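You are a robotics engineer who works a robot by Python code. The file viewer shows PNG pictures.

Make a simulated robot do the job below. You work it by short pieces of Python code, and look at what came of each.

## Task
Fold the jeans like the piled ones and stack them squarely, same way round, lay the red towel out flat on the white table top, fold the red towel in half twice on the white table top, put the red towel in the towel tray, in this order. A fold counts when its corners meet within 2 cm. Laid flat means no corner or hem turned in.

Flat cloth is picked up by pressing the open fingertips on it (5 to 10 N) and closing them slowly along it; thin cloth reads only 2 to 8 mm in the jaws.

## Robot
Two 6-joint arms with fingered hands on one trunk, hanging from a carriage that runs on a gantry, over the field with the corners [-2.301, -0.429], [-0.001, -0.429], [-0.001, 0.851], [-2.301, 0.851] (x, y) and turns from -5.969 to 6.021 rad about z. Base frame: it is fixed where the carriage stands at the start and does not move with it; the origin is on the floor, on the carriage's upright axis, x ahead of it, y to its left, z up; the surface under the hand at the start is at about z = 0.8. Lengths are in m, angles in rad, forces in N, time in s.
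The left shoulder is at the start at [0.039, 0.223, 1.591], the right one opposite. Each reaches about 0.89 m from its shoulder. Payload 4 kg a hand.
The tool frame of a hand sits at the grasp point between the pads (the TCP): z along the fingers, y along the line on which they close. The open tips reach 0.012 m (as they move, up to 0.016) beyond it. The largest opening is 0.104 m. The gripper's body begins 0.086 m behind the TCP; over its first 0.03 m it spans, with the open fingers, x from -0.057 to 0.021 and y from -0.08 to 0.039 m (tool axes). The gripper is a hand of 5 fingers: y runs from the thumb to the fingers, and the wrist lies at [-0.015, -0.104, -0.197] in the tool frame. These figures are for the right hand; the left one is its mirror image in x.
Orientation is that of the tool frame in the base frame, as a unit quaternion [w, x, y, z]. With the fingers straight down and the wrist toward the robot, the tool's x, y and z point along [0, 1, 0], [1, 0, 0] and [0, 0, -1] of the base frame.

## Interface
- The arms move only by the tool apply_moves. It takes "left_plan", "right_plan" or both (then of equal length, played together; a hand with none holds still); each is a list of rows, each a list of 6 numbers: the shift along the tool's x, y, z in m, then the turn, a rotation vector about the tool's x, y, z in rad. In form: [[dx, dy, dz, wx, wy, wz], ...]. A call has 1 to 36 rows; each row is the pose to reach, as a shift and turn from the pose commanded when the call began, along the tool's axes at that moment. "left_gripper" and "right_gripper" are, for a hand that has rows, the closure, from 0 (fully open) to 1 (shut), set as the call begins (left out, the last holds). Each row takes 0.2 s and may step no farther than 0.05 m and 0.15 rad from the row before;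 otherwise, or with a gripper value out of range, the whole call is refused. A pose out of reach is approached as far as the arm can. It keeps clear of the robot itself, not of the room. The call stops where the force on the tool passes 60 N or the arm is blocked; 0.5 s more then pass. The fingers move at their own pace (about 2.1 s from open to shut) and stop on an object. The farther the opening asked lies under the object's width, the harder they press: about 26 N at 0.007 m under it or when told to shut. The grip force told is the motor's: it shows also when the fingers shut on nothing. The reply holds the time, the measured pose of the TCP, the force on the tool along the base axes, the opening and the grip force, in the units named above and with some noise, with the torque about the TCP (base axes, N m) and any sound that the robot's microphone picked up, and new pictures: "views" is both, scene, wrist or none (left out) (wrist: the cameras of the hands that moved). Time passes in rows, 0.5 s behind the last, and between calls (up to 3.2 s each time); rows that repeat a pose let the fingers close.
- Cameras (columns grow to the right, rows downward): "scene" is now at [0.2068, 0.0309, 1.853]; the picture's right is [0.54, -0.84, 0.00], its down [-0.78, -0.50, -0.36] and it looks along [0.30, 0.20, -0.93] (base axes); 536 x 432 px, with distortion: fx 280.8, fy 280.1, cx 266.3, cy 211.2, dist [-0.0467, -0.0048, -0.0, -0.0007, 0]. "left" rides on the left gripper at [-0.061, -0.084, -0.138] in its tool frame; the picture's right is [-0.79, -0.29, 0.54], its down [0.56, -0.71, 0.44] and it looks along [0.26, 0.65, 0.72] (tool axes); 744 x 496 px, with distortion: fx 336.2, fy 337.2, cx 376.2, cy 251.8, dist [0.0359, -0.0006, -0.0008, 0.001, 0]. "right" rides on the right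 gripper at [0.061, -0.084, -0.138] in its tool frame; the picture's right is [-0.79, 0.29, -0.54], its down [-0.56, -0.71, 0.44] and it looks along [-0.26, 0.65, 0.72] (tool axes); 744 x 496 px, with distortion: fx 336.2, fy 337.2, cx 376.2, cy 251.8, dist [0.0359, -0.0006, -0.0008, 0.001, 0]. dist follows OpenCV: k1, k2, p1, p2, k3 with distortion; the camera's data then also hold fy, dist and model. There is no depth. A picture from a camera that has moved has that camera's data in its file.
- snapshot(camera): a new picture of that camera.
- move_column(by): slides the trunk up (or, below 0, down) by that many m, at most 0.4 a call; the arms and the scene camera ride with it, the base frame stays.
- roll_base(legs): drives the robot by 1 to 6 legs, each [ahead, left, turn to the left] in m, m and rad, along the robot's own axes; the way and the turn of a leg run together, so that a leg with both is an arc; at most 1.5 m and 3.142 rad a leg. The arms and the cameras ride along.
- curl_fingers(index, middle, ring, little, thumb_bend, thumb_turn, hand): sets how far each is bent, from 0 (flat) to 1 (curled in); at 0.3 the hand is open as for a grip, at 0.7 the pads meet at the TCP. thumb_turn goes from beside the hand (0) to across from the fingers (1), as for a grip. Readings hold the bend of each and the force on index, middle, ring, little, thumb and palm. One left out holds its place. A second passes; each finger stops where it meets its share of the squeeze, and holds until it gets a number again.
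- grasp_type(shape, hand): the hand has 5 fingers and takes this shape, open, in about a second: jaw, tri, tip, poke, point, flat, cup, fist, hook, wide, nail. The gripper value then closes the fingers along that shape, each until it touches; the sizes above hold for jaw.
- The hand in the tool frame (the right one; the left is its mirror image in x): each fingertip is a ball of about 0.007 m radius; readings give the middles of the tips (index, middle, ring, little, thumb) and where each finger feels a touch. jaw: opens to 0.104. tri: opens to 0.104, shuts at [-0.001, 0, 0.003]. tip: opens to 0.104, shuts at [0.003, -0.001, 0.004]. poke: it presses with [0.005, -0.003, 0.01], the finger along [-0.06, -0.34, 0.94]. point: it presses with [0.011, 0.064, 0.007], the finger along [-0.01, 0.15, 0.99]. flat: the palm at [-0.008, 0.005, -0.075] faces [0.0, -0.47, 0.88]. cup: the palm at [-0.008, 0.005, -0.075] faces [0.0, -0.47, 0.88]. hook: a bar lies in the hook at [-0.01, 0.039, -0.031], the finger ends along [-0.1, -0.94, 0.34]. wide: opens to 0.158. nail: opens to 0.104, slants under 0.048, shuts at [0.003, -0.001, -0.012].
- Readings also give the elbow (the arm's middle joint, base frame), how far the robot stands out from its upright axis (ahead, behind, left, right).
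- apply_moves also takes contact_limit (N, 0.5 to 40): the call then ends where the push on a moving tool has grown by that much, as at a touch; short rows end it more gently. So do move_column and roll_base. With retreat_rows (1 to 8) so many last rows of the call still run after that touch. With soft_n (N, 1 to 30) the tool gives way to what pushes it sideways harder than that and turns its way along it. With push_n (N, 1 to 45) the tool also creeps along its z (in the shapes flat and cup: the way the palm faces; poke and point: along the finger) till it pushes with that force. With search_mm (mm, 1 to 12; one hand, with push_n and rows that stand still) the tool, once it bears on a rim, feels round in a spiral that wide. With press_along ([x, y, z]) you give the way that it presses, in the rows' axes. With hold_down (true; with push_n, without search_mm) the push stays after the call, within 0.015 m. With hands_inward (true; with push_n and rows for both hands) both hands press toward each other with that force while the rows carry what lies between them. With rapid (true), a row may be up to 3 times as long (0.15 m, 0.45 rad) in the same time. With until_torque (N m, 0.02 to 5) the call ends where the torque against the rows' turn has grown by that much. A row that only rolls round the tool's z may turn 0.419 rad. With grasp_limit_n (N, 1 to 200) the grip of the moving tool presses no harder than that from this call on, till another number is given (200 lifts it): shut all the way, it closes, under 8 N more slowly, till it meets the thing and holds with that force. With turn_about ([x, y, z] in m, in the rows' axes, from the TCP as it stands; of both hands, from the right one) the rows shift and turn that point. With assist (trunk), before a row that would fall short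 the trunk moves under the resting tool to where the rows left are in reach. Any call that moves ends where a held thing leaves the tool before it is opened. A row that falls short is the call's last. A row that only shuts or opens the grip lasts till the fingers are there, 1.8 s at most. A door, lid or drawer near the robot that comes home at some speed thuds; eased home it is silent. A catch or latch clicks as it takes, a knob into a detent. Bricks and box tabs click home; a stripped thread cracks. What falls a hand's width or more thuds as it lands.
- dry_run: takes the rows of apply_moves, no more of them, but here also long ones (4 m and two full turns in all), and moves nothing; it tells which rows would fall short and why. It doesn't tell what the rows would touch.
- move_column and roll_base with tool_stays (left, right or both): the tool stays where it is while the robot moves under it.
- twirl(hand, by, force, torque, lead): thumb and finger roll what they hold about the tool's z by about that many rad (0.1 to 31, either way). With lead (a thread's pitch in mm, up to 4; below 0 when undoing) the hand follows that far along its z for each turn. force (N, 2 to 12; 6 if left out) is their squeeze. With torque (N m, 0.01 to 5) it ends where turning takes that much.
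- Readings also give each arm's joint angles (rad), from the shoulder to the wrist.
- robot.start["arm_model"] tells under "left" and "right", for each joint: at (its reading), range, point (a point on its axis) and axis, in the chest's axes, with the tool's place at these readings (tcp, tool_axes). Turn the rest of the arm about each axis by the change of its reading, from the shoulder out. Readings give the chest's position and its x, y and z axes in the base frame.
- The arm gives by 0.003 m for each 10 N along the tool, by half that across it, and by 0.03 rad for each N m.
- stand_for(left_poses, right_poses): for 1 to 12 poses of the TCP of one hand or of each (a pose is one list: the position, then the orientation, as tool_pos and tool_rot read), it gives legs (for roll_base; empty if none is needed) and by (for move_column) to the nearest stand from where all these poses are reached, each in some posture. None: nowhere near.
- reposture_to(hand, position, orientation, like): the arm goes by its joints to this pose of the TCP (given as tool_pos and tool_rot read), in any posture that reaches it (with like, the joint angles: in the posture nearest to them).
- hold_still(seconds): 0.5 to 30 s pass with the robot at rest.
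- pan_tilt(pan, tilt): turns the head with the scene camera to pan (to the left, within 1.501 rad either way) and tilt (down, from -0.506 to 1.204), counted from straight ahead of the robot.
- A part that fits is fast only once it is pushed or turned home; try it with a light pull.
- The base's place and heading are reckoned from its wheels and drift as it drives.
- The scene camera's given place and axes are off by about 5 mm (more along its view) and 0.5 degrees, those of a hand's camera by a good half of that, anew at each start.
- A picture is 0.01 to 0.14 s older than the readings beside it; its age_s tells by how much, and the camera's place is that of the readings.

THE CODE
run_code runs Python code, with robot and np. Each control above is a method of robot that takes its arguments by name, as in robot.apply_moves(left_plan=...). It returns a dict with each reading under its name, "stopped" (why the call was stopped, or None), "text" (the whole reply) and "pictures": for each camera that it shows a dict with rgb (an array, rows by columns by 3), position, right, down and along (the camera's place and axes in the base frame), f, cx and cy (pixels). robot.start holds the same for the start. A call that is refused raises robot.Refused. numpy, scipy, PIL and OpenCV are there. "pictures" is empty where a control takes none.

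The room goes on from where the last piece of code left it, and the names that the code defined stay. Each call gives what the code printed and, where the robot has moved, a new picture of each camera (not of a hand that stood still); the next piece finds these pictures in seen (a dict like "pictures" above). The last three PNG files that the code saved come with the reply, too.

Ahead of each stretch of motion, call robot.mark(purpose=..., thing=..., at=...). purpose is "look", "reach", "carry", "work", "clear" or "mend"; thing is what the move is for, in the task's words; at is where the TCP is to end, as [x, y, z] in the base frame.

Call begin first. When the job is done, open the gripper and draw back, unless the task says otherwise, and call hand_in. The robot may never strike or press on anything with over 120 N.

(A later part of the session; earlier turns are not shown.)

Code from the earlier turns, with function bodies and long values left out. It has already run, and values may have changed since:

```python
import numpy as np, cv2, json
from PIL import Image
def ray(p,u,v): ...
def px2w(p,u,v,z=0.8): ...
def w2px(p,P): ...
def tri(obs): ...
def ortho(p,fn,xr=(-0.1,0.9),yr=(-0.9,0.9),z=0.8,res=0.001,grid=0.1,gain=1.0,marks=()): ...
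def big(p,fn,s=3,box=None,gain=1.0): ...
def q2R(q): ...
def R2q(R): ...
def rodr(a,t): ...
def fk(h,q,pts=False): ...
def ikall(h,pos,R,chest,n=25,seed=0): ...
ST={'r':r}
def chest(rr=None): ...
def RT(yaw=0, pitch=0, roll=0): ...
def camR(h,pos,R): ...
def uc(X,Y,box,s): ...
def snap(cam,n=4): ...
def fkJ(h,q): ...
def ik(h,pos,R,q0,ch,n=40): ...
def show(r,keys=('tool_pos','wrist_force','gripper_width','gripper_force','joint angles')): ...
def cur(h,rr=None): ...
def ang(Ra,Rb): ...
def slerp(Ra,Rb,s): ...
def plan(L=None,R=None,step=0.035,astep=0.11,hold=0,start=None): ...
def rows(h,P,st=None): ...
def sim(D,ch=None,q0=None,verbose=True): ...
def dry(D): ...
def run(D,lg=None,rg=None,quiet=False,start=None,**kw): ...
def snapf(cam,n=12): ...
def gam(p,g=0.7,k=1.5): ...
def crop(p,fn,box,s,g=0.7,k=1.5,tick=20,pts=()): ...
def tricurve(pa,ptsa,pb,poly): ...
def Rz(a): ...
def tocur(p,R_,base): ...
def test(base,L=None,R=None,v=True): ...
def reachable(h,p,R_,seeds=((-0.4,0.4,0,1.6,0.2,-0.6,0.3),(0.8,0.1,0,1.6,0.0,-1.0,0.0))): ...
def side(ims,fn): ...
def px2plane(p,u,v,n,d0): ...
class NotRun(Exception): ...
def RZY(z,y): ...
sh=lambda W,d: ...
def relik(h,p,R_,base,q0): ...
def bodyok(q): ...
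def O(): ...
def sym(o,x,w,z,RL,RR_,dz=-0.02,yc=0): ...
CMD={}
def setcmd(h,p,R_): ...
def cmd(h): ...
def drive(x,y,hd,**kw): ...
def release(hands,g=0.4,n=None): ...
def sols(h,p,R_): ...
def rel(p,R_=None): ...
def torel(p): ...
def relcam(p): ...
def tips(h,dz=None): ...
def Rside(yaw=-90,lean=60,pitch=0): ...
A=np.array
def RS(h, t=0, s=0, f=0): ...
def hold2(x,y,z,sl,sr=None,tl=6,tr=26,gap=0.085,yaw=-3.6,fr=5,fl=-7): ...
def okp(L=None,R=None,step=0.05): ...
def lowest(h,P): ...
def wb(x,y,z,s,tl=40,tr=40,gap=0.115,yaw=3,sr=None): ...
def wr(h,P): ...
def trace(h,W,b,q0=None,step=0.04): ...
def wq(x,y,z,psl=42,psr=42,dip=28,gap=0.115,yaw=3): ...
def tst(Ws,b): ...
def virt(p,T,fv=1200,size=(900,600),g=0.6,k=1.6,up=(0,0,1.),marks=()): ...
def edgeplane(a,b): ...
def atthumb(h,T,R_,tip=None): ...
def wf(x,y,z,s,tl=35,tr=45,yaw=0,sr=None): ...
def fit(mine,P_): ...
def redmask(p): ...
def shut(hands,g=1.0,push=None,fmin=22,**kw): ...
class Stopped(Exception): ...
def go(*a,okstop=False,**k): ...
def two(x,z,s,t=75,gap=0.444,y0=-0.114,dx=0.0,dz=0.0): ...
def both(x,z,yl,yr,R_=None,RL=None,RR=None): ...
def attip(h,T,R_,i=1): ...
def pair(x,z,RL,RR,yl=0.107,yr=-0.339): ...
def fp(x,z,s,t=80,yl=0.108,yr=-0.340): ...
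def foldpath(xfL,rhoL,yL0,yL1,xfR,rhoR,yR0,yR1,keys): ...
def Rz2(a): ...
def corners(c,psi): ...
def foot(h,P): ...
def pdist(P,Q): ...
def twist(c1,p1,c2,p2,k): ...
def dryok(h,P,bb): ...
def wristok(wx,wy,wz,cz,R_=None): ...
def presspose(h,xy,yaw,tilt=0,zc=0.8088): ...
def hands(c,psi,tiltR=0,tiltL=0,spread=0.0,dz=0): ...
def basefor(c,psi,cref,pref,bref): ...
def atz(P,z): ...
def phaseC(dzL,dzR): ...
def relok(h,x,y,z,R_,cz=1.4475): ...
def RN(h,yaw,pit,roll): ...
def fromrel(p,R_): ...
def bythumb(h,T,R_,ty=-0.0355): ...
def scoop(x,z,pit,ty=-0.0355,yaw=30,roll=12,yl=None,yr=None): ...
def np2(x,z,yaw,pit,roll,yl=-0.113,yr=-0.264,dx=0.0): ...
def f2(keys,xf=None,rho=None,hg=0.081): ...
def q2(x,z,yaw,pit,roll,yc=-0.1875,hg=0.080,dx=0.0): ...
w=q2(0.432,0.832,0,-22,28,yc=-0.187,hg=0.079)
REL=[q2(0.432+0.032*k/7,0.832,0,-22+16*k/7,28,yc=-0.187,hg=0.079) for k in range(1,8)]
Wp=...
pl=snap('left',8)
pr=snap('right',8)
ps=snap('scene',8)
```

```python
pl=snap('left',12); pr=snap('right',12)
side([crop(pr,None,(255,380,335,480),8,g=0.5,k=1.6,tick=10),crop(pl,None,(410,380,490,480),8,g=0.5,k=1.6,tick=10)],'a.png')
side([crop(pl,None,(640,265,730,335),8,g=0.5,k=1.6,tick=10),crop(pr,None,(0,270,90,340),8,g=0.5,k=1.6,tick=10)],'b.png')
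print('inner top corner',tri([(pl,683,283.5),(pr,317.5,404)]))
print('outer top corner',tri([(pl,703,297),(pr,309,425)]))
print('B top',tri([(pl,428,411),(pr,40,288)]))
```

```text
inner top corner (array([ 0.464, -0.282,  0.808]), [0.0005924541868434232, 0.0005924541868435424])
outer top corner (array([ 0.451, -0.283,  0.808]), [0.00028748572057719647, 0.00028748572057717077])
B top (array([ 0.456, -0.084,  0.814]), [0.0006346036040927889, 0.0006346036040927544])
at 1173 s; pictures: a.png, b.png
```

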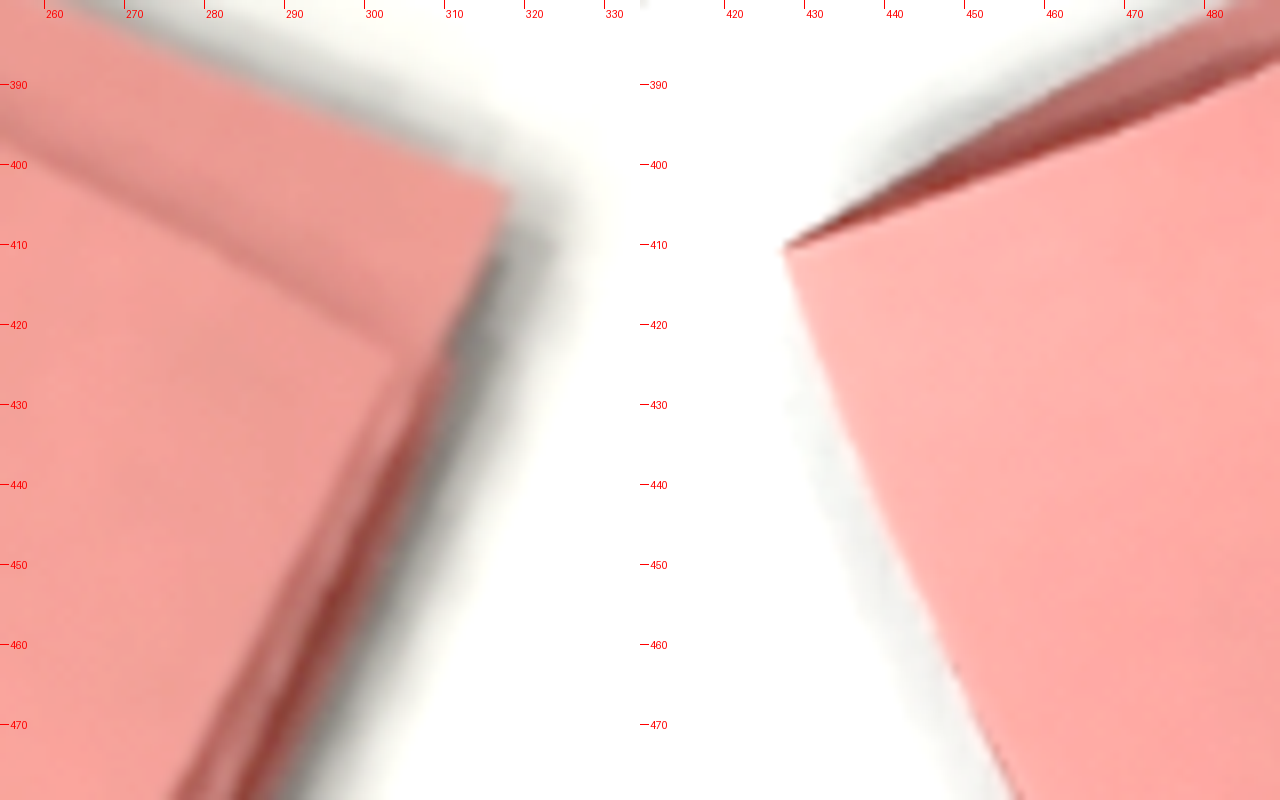

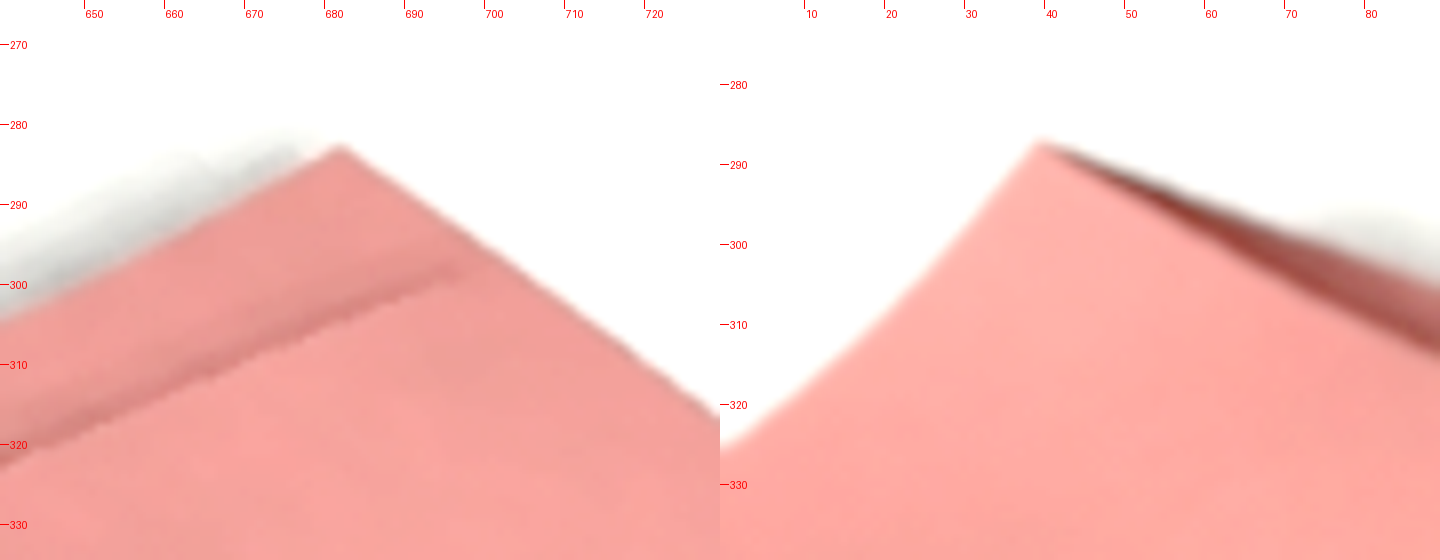

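```python
r=robot.hold_still(seconds=1.0); ST['r']=r
cP=A([0.335,-0.184]); LP=A([0.012,-0.020]); YW=-12
def lpose(c,psi,dz=0.0):
    P=presspose('left',c+Rz2(psi)@LP,psi+YW,0); return (P[0]+[0,0,dz],P[1])
cF=A([0.062,-0.17])
def stroke(ks): return [lpose(cP+(cF-cP)*k**1.5,-90*min(1,k/0.75)) for k in ks]
for bb in ((-0.20,-0.37,0,1.448),(-0.20,-0.385,0,1.448),(-0.17,-0.37,0,1.448)):
    W=stroke(np.linspace(0,1,13))
    print(bb,test(bb,W,None,v=True))
print([np.round(w[0],3).tolist() for w in W])
```

```text
sim left n 16 maxdq 0.22 end [-0.27  0.05  0.    1.73  0.7  -1.61 -1.8 ] min|q5| 0.68 bad []
   every row is in reach
(-0.2, -0.37, 0, 1.448) True
 sim left n 16 maxdq 0.21 end [-0.27  0.1   0.    1.72  0.75 -1.6  -1.79] min|q5| 0.69 bad []
   every row is in reach
(-0.2, -0.385, 0, 1.448) True
 sim left n 16 maxdq 0.21 end [-0.35  0.06  0.    1.79  0.7  -1.59 -1.81] min|q5| 0.71 bad []
   every row is in reach
(-0.17, -0.37, 0, 1.448) True
[[0.347, -0.204, 0.812], [0.337, -0.205, 0.812], [0.321, -0.206, 0.812], [0.301, -0.206, 0.812], [0.279, -0.204, 0.812], [0.254, -0.202, 0.812], [0.227, -0.199, 0.812], [0.199, -0.196, 0.812], [0.169, -0.192, 0.812], [0.138, -0.187, 0.812], [0.107, -0.185, 0.812], [0.075, -0.184, 0.812], [0.042, -0.182, 0.812]]
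at 1174 s; pictures: scene
```

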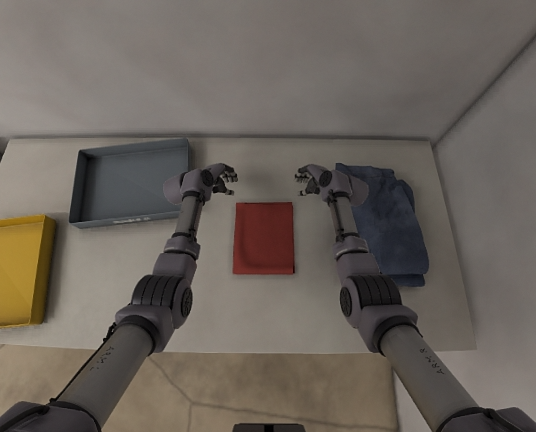

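```python
b=ST['r']['robot x, y, heading']; bN=(-0.20,-0.372,0.0)
P0=lpose(cP,0)
L=[fromrel((P0[0][0]-bN[0],P0[0][1]-bN[1],0.89),P0[1])]
R=[(A([0.43,-0.30,0.95]),RN('right',15,8,28)),fromrel((0.35,-0.15,0.98),RN('right',30,15,22))]
print(okp(L,R))
robot.mark(purpose='reach',thing='red towel (folded packet)',at=[float(v) for v in P0[0]])
r=go(L,R,step=0.04,lg=0.05)
r=drive(*bN); CMD.clear(); show(r)
ps=snap('scene',6); pl=snap('left',4); pr=snap('right',4)
ortho(gam(ps,0.6,1.5),'o.png',(0.1,0.55),(-0.42,0.05),0.806,0.0005,0.025)
side([Image.fromarray(gam(pl,0.7,1.3)['rgb']),Image.fromarray(gam(pr,0.7,1.3)['rgb'])],'h.png')
```

```text
every row is in reach
t 1175.9 stopped None base [-0.1386, -0.1888, 0.002] chest z 1.4482
  left [[0.4073, -0.0197, 0.8892], [-0.5, -0.3, 0.0], 0.0954, 0.1, [0.178, -0.18, 0.0, 1.4, -0.045, -0.934, -0.218]]
  right [[0.4309, -0.3011, 0.9475], [-0.2, 0.7, -0.5], 0.0339, 0.1, [0.258, -0.07, 0.0, 1.456, 0.592, -1.068, -0.251]]
  > left joints allow a turn about the tool's z of: [1.745, 0.0]
  > right joints allow a turn about the tool's z of: [0.349, -1.222]
  > stops so far: 1, the hardest at 94 N
t 1177.7 stopped None base [-0.1946, -0.3717, -0.01] chest z 1.448
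  left [[0.3463, -0.2035, 0.8904], [0.2, -0.2, 0.6], 0.0954, 0.0, [0.18, -0.178, 0.0, 1.4, -0.044, -0.934, -0.218]]
  right [[0.3682, -0.4852, 0.9481], [0.1, 0.1, -0.6], 0.0339, 0.0, [0.257, -0.07, 0.0, 1.457, 0.592, -1.068, -0.25]]
  > stops so far: 1, the hardest at 94 N
at 1178 s; pictures: scene, right, left, o.png, h.png
```

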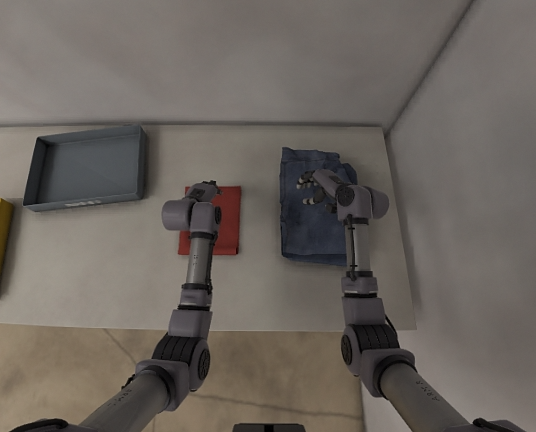

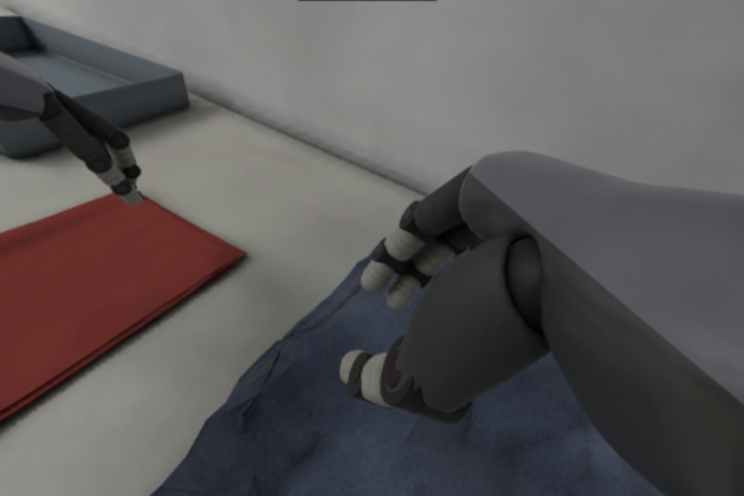

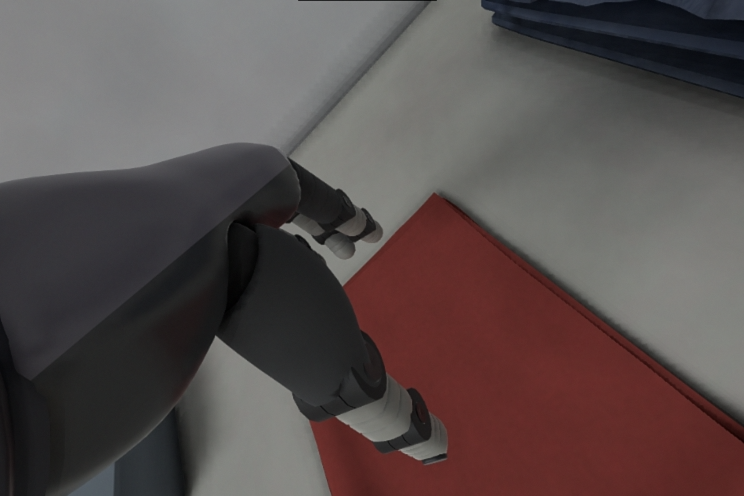

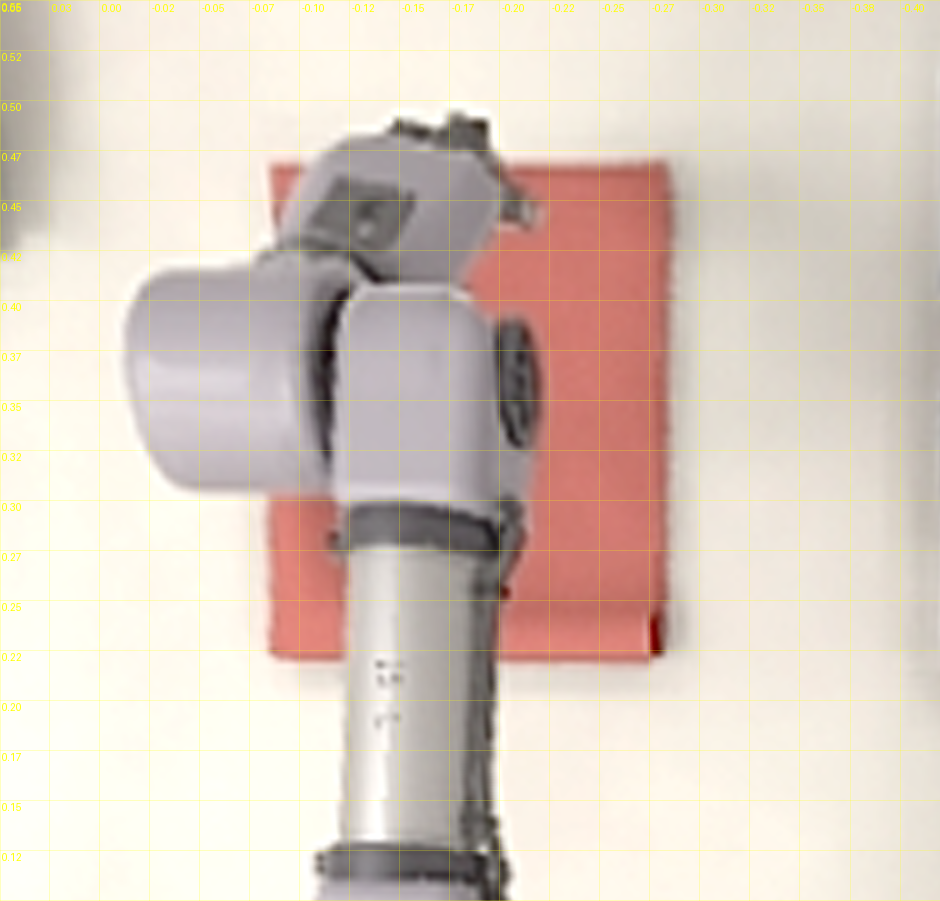

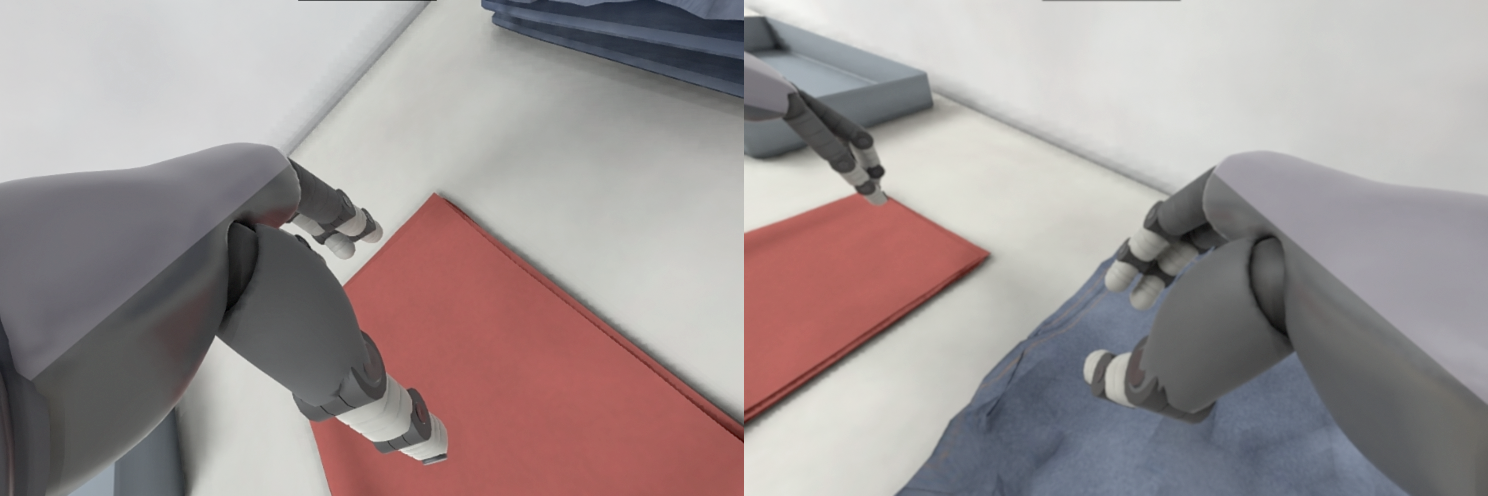

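```python
b=ST['r']['robot x, y, heading']
pR,RR_=cur('right')
L=[lpose(cP,0,0.055),lpose(cP,0,0.03),lpose(cP,0,0.007)]
R=[(pR+[-0.02,0,0.04],RR_),(A([0.26,-0.50,0.99]),RN('right',22,12,25)),fromrel((0.35,-0.15,0.98),RN('right',30,15,22))]
print(okp(L,R))
r=go(L,R,step=0.04)
ps=snap('scene',8); pr=snap('right',4)
ortho(gam(ps,0.6,1.5),'o.png',(0.1,0.7),(-0.8,0.0),0.90,0.0008,0.05)
Image.fromarray(gam(pr,0.7,1.3)['rgb']).save('h.png')
```

```text
every row is in reach
t 1179.9 stopped None base [-0.1948, -0.3721, -0.01] chest z 1.448
  left [[0.3481, -0.2032, 0.8173], [1.0, 0.2, -0.5], 0.0954, 0.0, [0.229, -0.148, 0.0, 1.098, -0.016, -0.674, -0.211]]
  right [[0.1542, -0.5256, 0.9801], [0.0, -0.2, -0.1], 0.0339, 0.0, [-0.365, 0.157, 0.0, 2.182, 0.866, -1.121, -0.426]]
  > left joints allow a turn about the tool's z of: [1.222, -0.175]
  > right joints allow a turn about the tool's z of: [0.524, -1.571]
  > stops so far: 1, the hardest at 94 N
at 1180 s; pictures: scene, right, left, o.png, h.png
```

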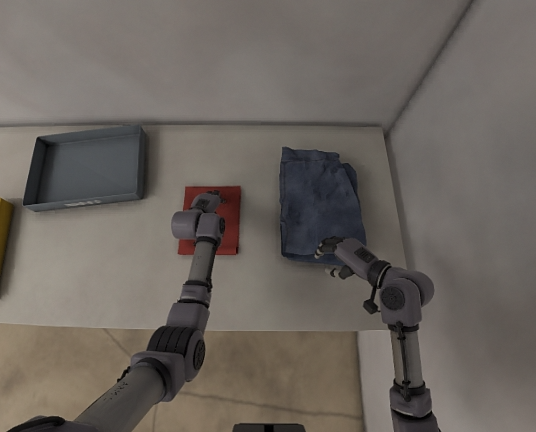

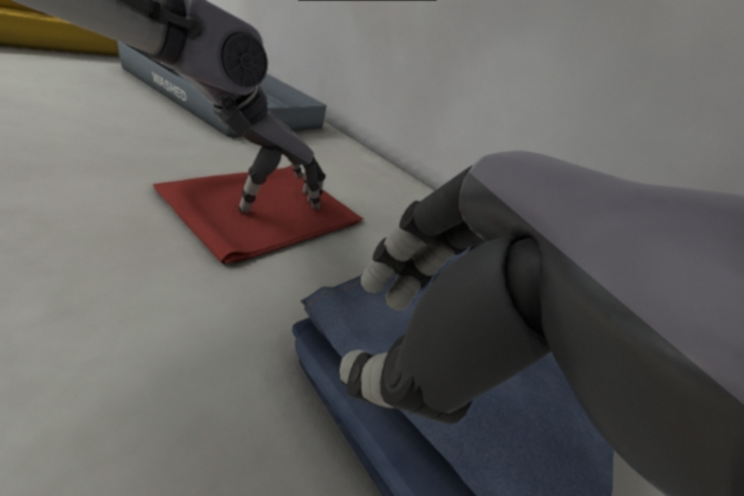

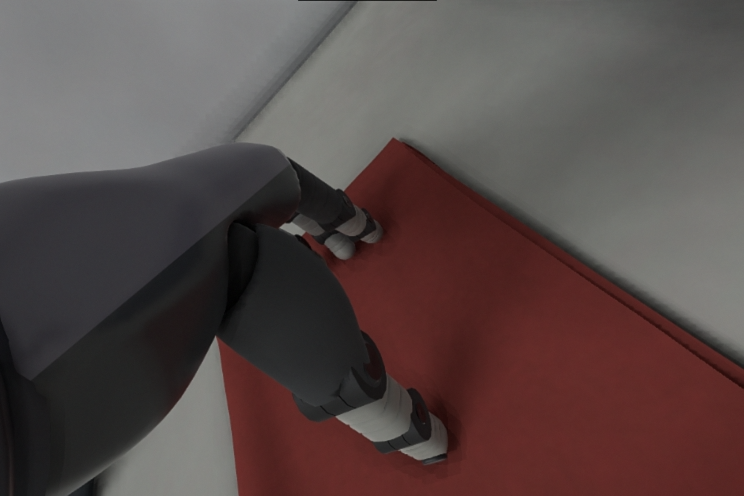

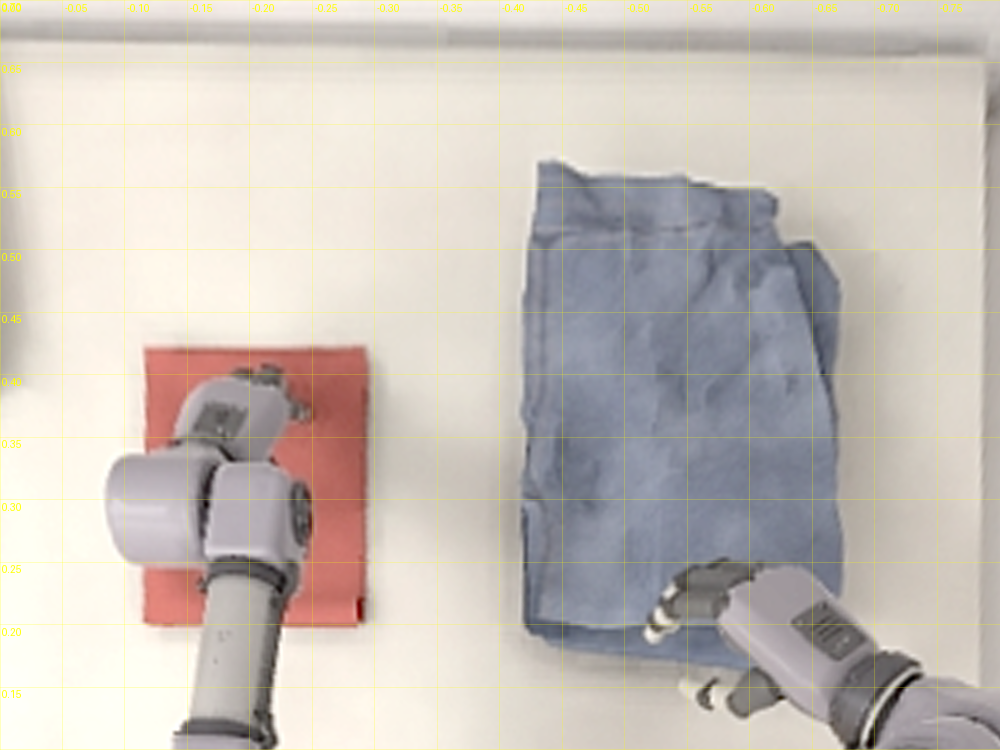

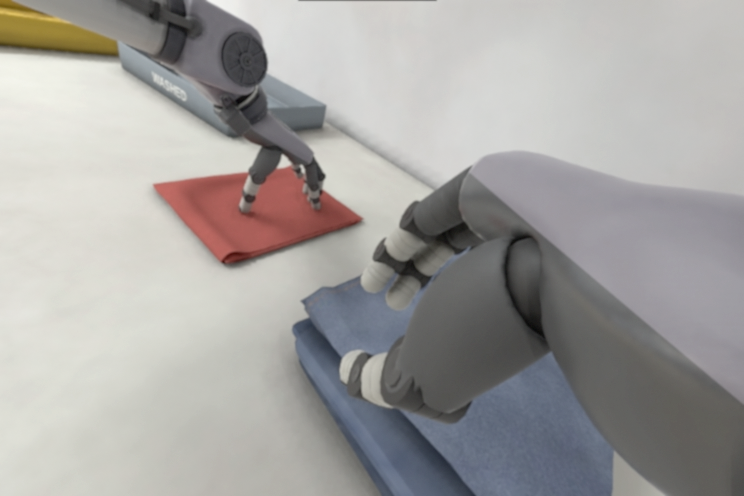

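```python
pl0=snap('left',4)
robot.mark(purpose='carry',thing='red towel (slide the packet to the table edge)',at=[0.042,-0.182,0.812])
r=go([lpose(cP,0,0.001)],None,step=0.01,hold=3,push_n=4)
dz=cur('left')[0][2]-lpose(cP,0)[0][2]; print(dz)
def stroke(ks,dz): return [lpose(cP+(cF-cP)*k**1.5,-90*min(1,k/0.75),dz) for k in ks]
r=go(stroke([0.08,0.16,0.25],dz),None,step=0.012,astep=0.07,push_n=4)
ps=snap('scene',4); pl=snap('left',4); pr=snap('right',4)
side([Image.fromarray(gam(pl0,0.7,1.3)['rgb']),Image.fromarray(gam(pl,0.7,1.3)['rgb'])],'h.png')
crop(pr,'a.png',(80,130,400,310),4,g=0.6,k=1.4)
```

```text
t 1181.2 stopped None base [-0.1948, -0.3721, -0.01] chest z 1.448
  left [[0.3474, -0.2029, 0.8143], [-0.9, -0.6, 5.7], 0.0965, 0.0, [0.236, -0.147, 0.0, 1.073, -0.017, -0.658, -0.209]]
  right [[0.1546, -0.5254, 0.9801], [-0.3, 0.3, 0.1], 0.0339, 0.0, [-0.363, 0.157, 0.0, 2.18, 0.864, -1.121, -0.426]]
  > left joints allow a turn about the tool's z of: [1.047, -0.175]
  > stops so far: 1, the hardest at 94 N
0.0024531602234502126
t 1183.5 stopped None base [-0.1948, -0.3721, -0.01] chest z 1.448
  left [[0.3019, -0.2064, 0.8131], [1.4, -1.1, 3.4], 0.0906, 0.1, [0.178, -0.051, 0.0, 1.243, 0.466, -0.956, -0.916]]
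  right [[0.1545, -0.5253, 0.9804], [0.3, 0.1, 0.0], 0.0339, 0.0, [-0.365, 0.155, 0.0, 2.182, 0.864, -1.121, -0.426]]
  > left joints allow a turn about the tool's z of: [1.047, -0.698]
  > stops so far: 1, the hardest at 94 N
at 1184 s; pictures: scene, left, h.png, a.png
```

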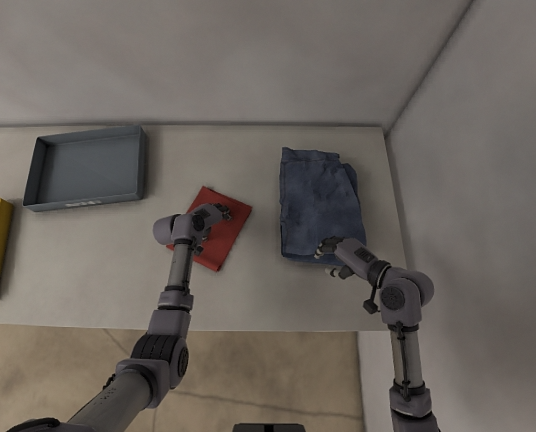

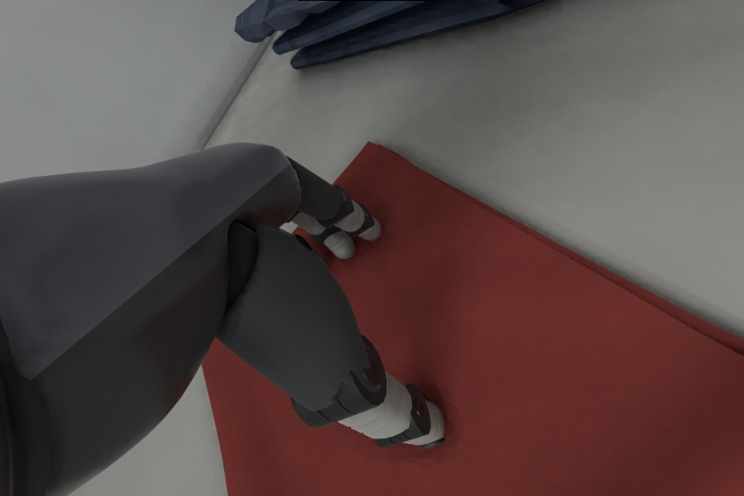

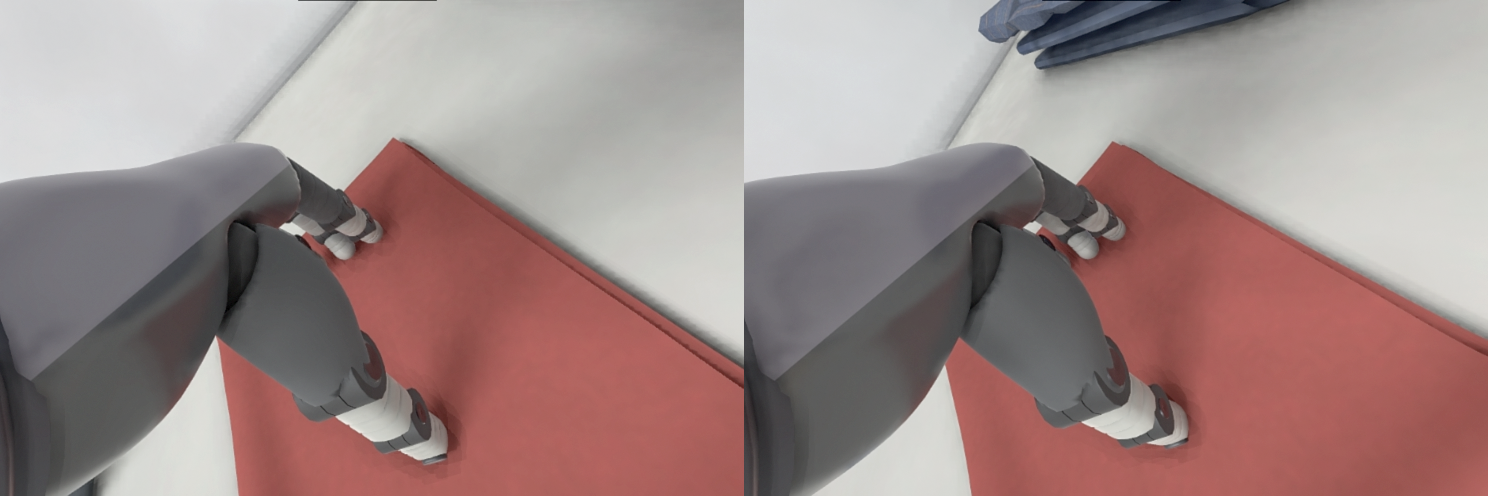

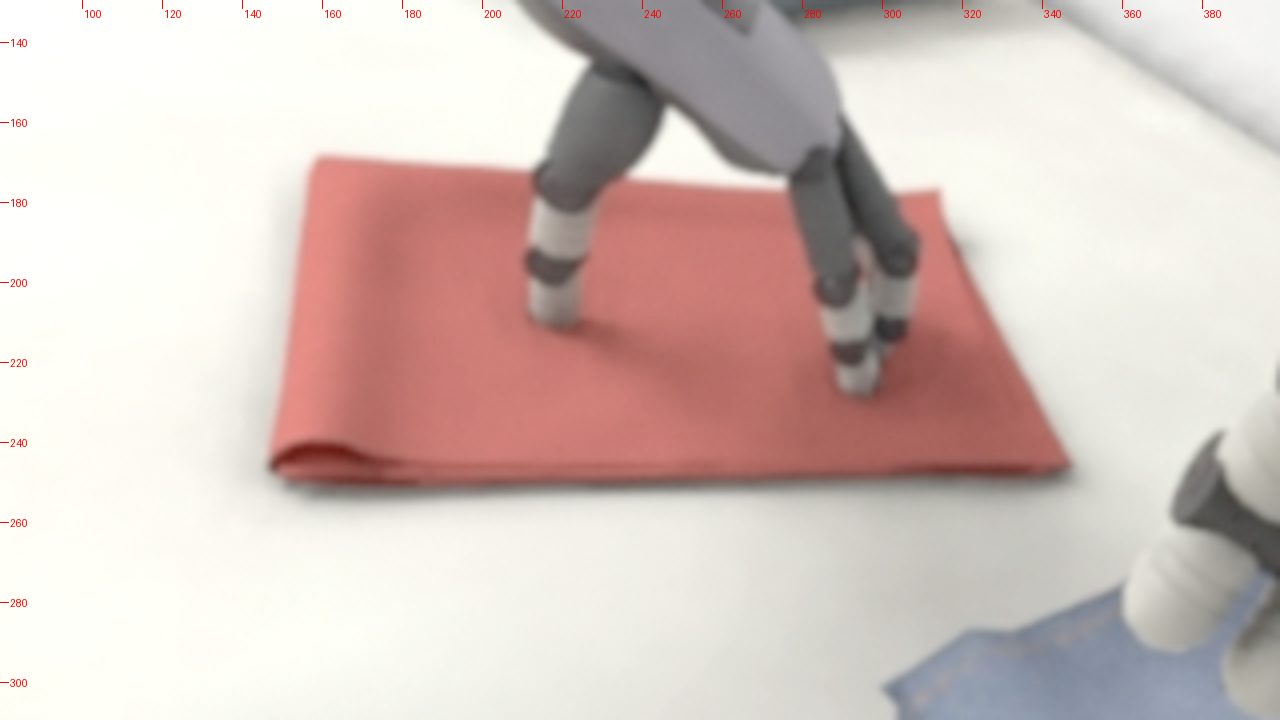

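```python
dz=cur('left')[0][2]-lpose(cP,0)[0][2]
def stroke(ks,dz,tot=-95): return [lpose(cP+(cF-cP)*k**1.5,-30+(tot+30)*min(1,(k-0.25)/0.5),dz) for k in ks]
W=stroke(np.arange(0.32,0.93,0.06),dz); print(okp(W,None), W[-1][0])
r=go(W,None,step=0.015,astep=0.08,push_n=4)
ps=snap('scene',6); pl=snap('left',4)
ortho(gam(ps,0.6,1.5),'o.png',(-0.1,0.3),(-0.42,0.05),0.806,0.0005,0.025)
ortho(gam(pl,0.8,1.3),'c.png',(-0.08,0.22),(-0.36,0.0),0.806,0.0004,0.02)
```

```text
every row is in reach [ 0.073 -0.182  0.813]
t 1190.3 stopped None base [-0.1948, -0.3721, -0.01] chest z 1.448
  left [[0.0736, -0.1818, 0.8136], [1.7, 0.1, 5.1], 0.0906, 0.0, [-0.169, 0.056, 0.0, 1.649, 0.689, -1.669, -1.855]]
  right [[0.1543, -0.5253, 0.9803], [0.3, 0.2, 0.0], 0.0339, 0.0, [-0.365, 0.155, 0.0, 2.182, 0.864, -1.121, -0.426]]
  > left joints allow a turn about the tool's z of: [1.047, -1.571]
  > stops so far: 1, the hardest at 94 N
at 1191 s; pictures: scene, left, o.png, c.png
```

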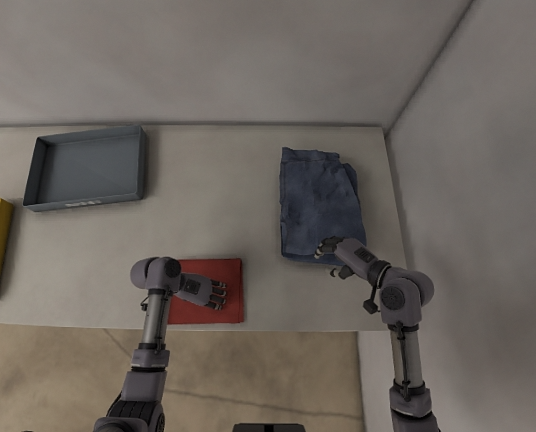

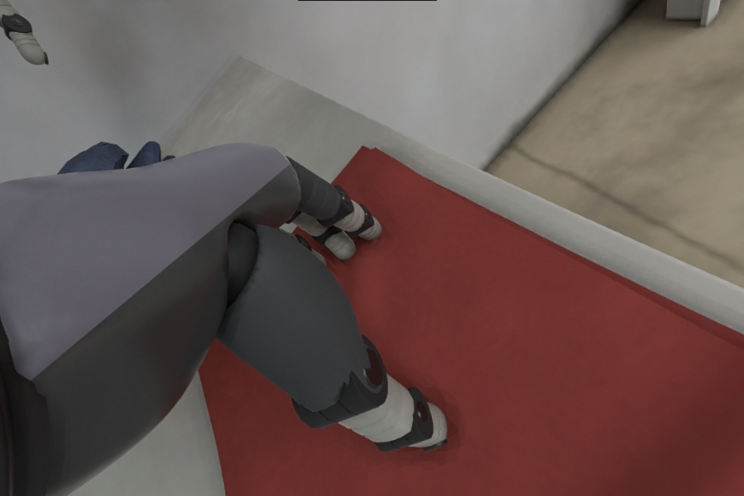

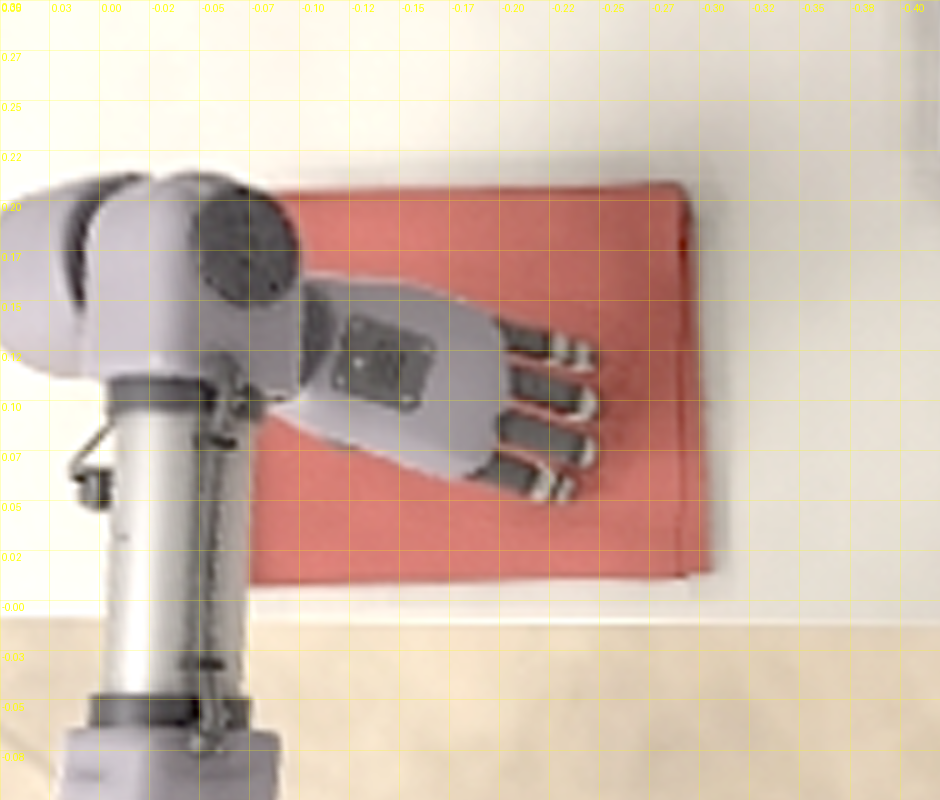

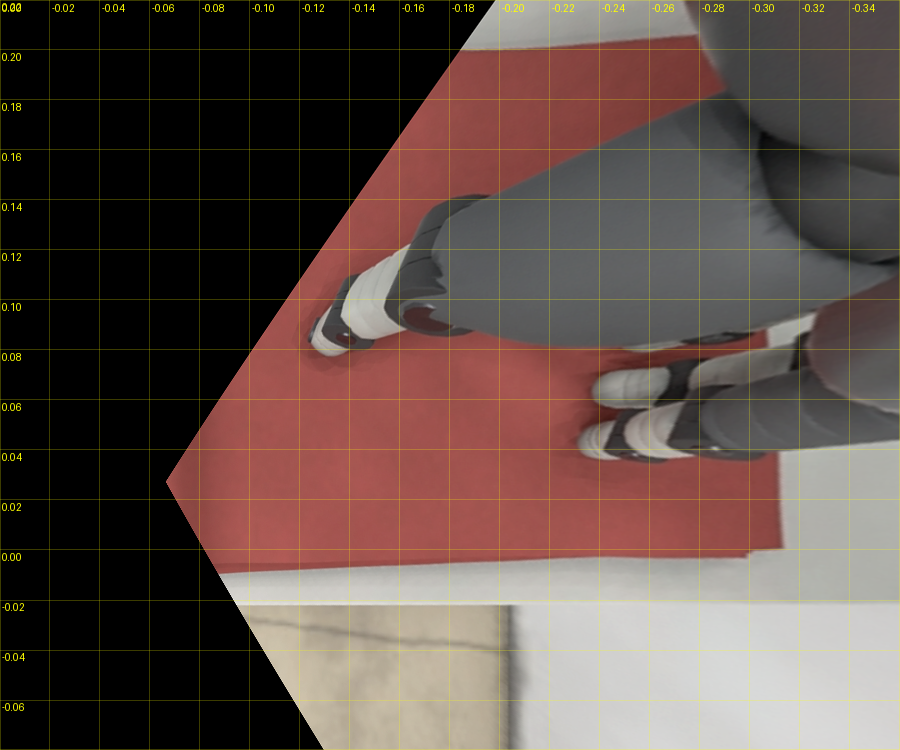

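```python
p,R_=cmd('left')
r=go([(A(p)+[-0.040,0,0],Rz(np.radians(-2.0))@R_)],None,step=0.008,push_n=4)
pl=snap('left',3)
ortho(gam(pl,0.8,1.3),'c.png',(-0.1,0.2),(-0.36,0.0),0.804,0.0004,0.02)
p,R_=cur('left')
r=go([(A(p)+[0,0,0.03],R_)],None,step=0.015)
ps=snap('scene',6); pl=snap('left',6)
ortho(gam(ps,0.6,1.5),'o.png',(-0.1,0.3),(-0.42,0.05),0.806,0.0005,0.025)
ortho(gam(pl,0.8,1.3),'d.png',(-0.1,0.2),(-0.36,0.0),0.804,0.0004,0.02)
```

```text
t 1193.4 stopped None base [-0.1948, -0.3721, -0.01] chest z 1.448
  left [[0.0329, -0.1805, 0.8137], [1.2, -0.1, 2.1], 0.0913, 0.0, [-0.272, 0.052, 0.0, 1.737, 0.679, -1.674, -1.897]]
  right [[0.1543, -0.5253, 0.9803], [0.2, -0.6, 0.4], 0.0339, 0.1, [-0.365, 0.155, 0.0, 2.182, 0.864, -1.121, -0.426]]
  > left joints allow a turn about the tool's z of: [1.047, -1.571]
  > stops so far: 1, the hardest at 94 N
t 1195.0 stopped None base [-0.1948, -0.3721, -0.01] chest z 1.448
  left [[0.0316, -0.1807, 0.8438], [-0.1, 0.1, 0.5], 0.0987, 0.1, [-0.3, 0.063, 0.0, 1.855, 0.696, -1.744, -1.834]]
  right [[0.1539, -0.5253, 0.9803], [0.5, 0.9, -0.2], 0.0339, 0.1, [-0.365, 0.155, 0.0, 2.182, 0.864, -1.121, -0.426]]
  > left joints allow a turn about the tool's z of: [0.349, -1.571]
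  > stops so far: 1, the hardest at 94 N
at 1195 s; pictures: scene, left, c.png, o.png, d.png
```

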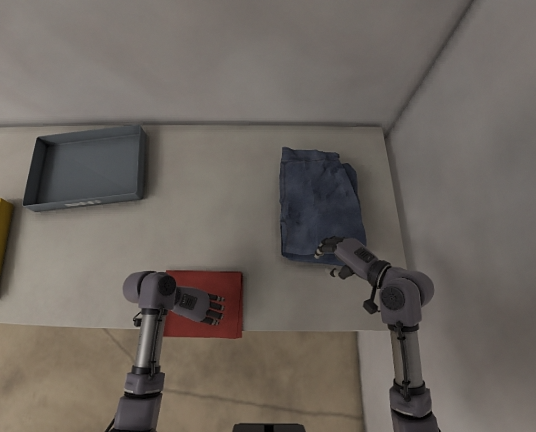

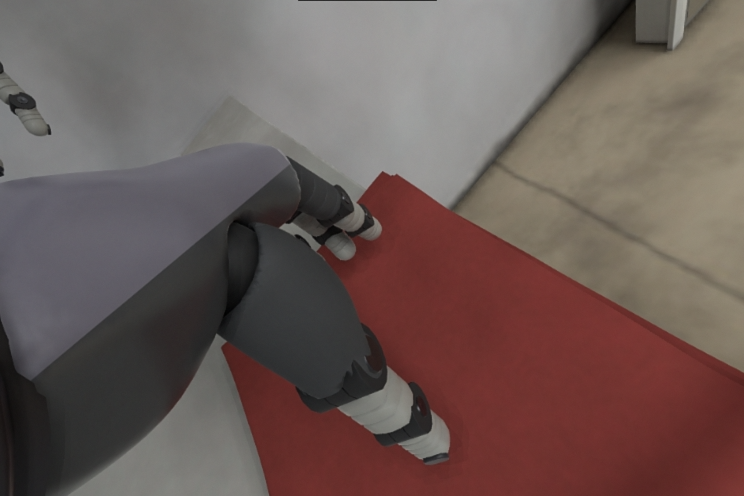

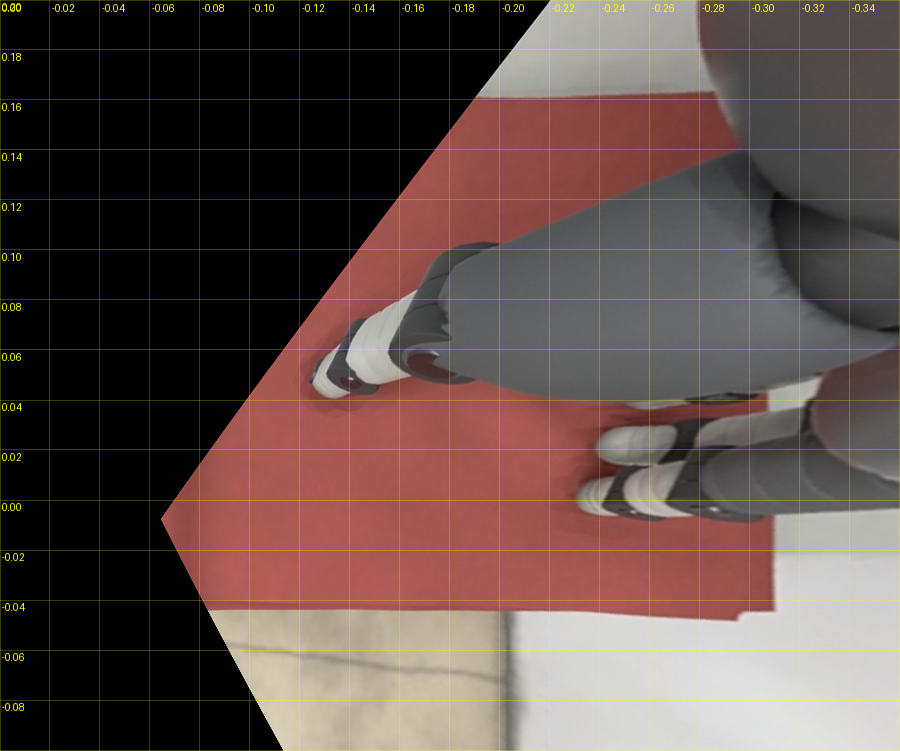

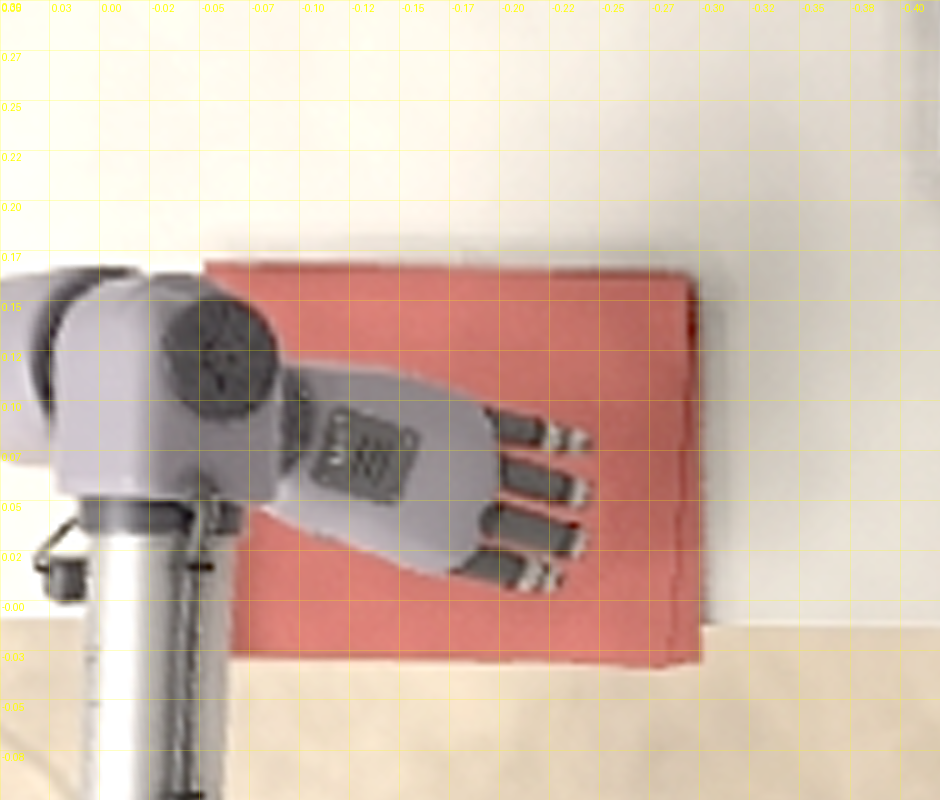

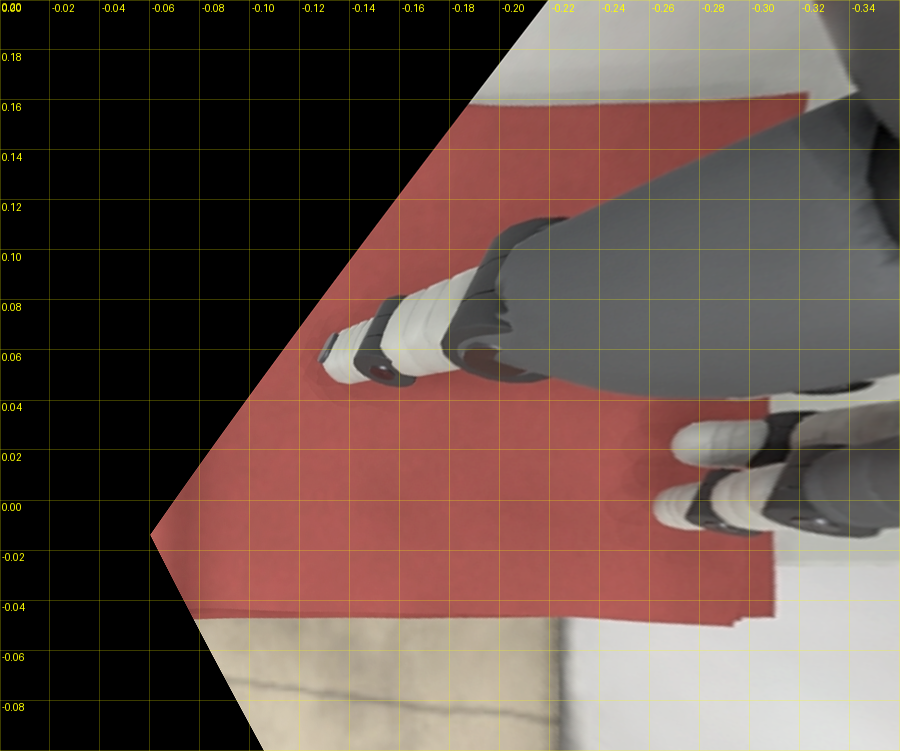

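```python
for cz in (1.448,1.38,1.32):
    for yw,pit,ro in ((25,55,0),(30,55,0),(25,55,8),(25,45,5)):
        print(cz,yw,pit,ro,' '.join('X' if relok('right',x,-0.078,0.805,RN('right',yw,pit,ro),cz) else '.' for x in (0.33,0.38,0.43,0.48,0.53,0.58)))
```

```text
1.448 25 55 0 X X X X . .
1.448 30 55 0 X X X . . .
1.448 25 55 8 X X X . . .
1.448 25 45 5 X X X X X .
1.38 25 55 0 X X X X X X
1.38 30 55 0 X X X X X X
1.38 25 55 8 X X X X X X
1.38 25 45 5 X X X X X X
1.32 25 55 0 X X X X X X
1.32 30 55 0 X X X X X X
1.32 25 55 8 X X X X X X
1.32 25 45 5 X X X X X X
at 1195 s; pictures: scene
```

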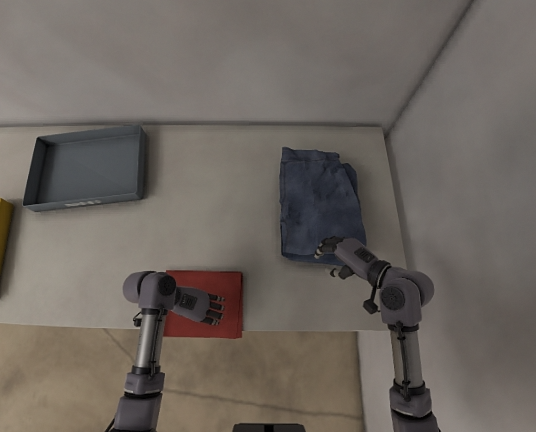

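```python
for yw,pit,ro in ((15,55,5),(20,55,5),(20,55,0)):
    print(yw,pit,ro,' '.join('X' if relok('right',x,-0.080,0.805,RN('right',yw,pit,ro)) else '.' for x in (0.36,0.40,0.44)))
for z,yw,pit,ro in ((0.86,20,45,15),(0.95,20,30,25),(1.08,20,25,30),(1.08,20,20,36),(1.0,20,20,30),(0.9,20,25,20),(0.825,20,25,14)):
    print(z,yw,pit,ro,' '.join('X' if relok('right',x,-0.088,z,RN('right',yw,pit,ro)) else '.' for x in (0.38,0.43,0.48,0.53,0.58,0.63)))
```

```text
15 55 5 X X X
20 55 5 X X X
20 55 0 X X X
0.86 20 45 15 X X X X X .
0.95 20 30 25 X X X X X X
1.08 20 25 30 X X X X X X
1.08 20 20 36 X X X X X X
1.0 20 20 30 X X X X X X
0.9 20 25 20 X X X X X X
0.825 20 25 14 X X X X X X
at 1195 s; pictures: scene
```

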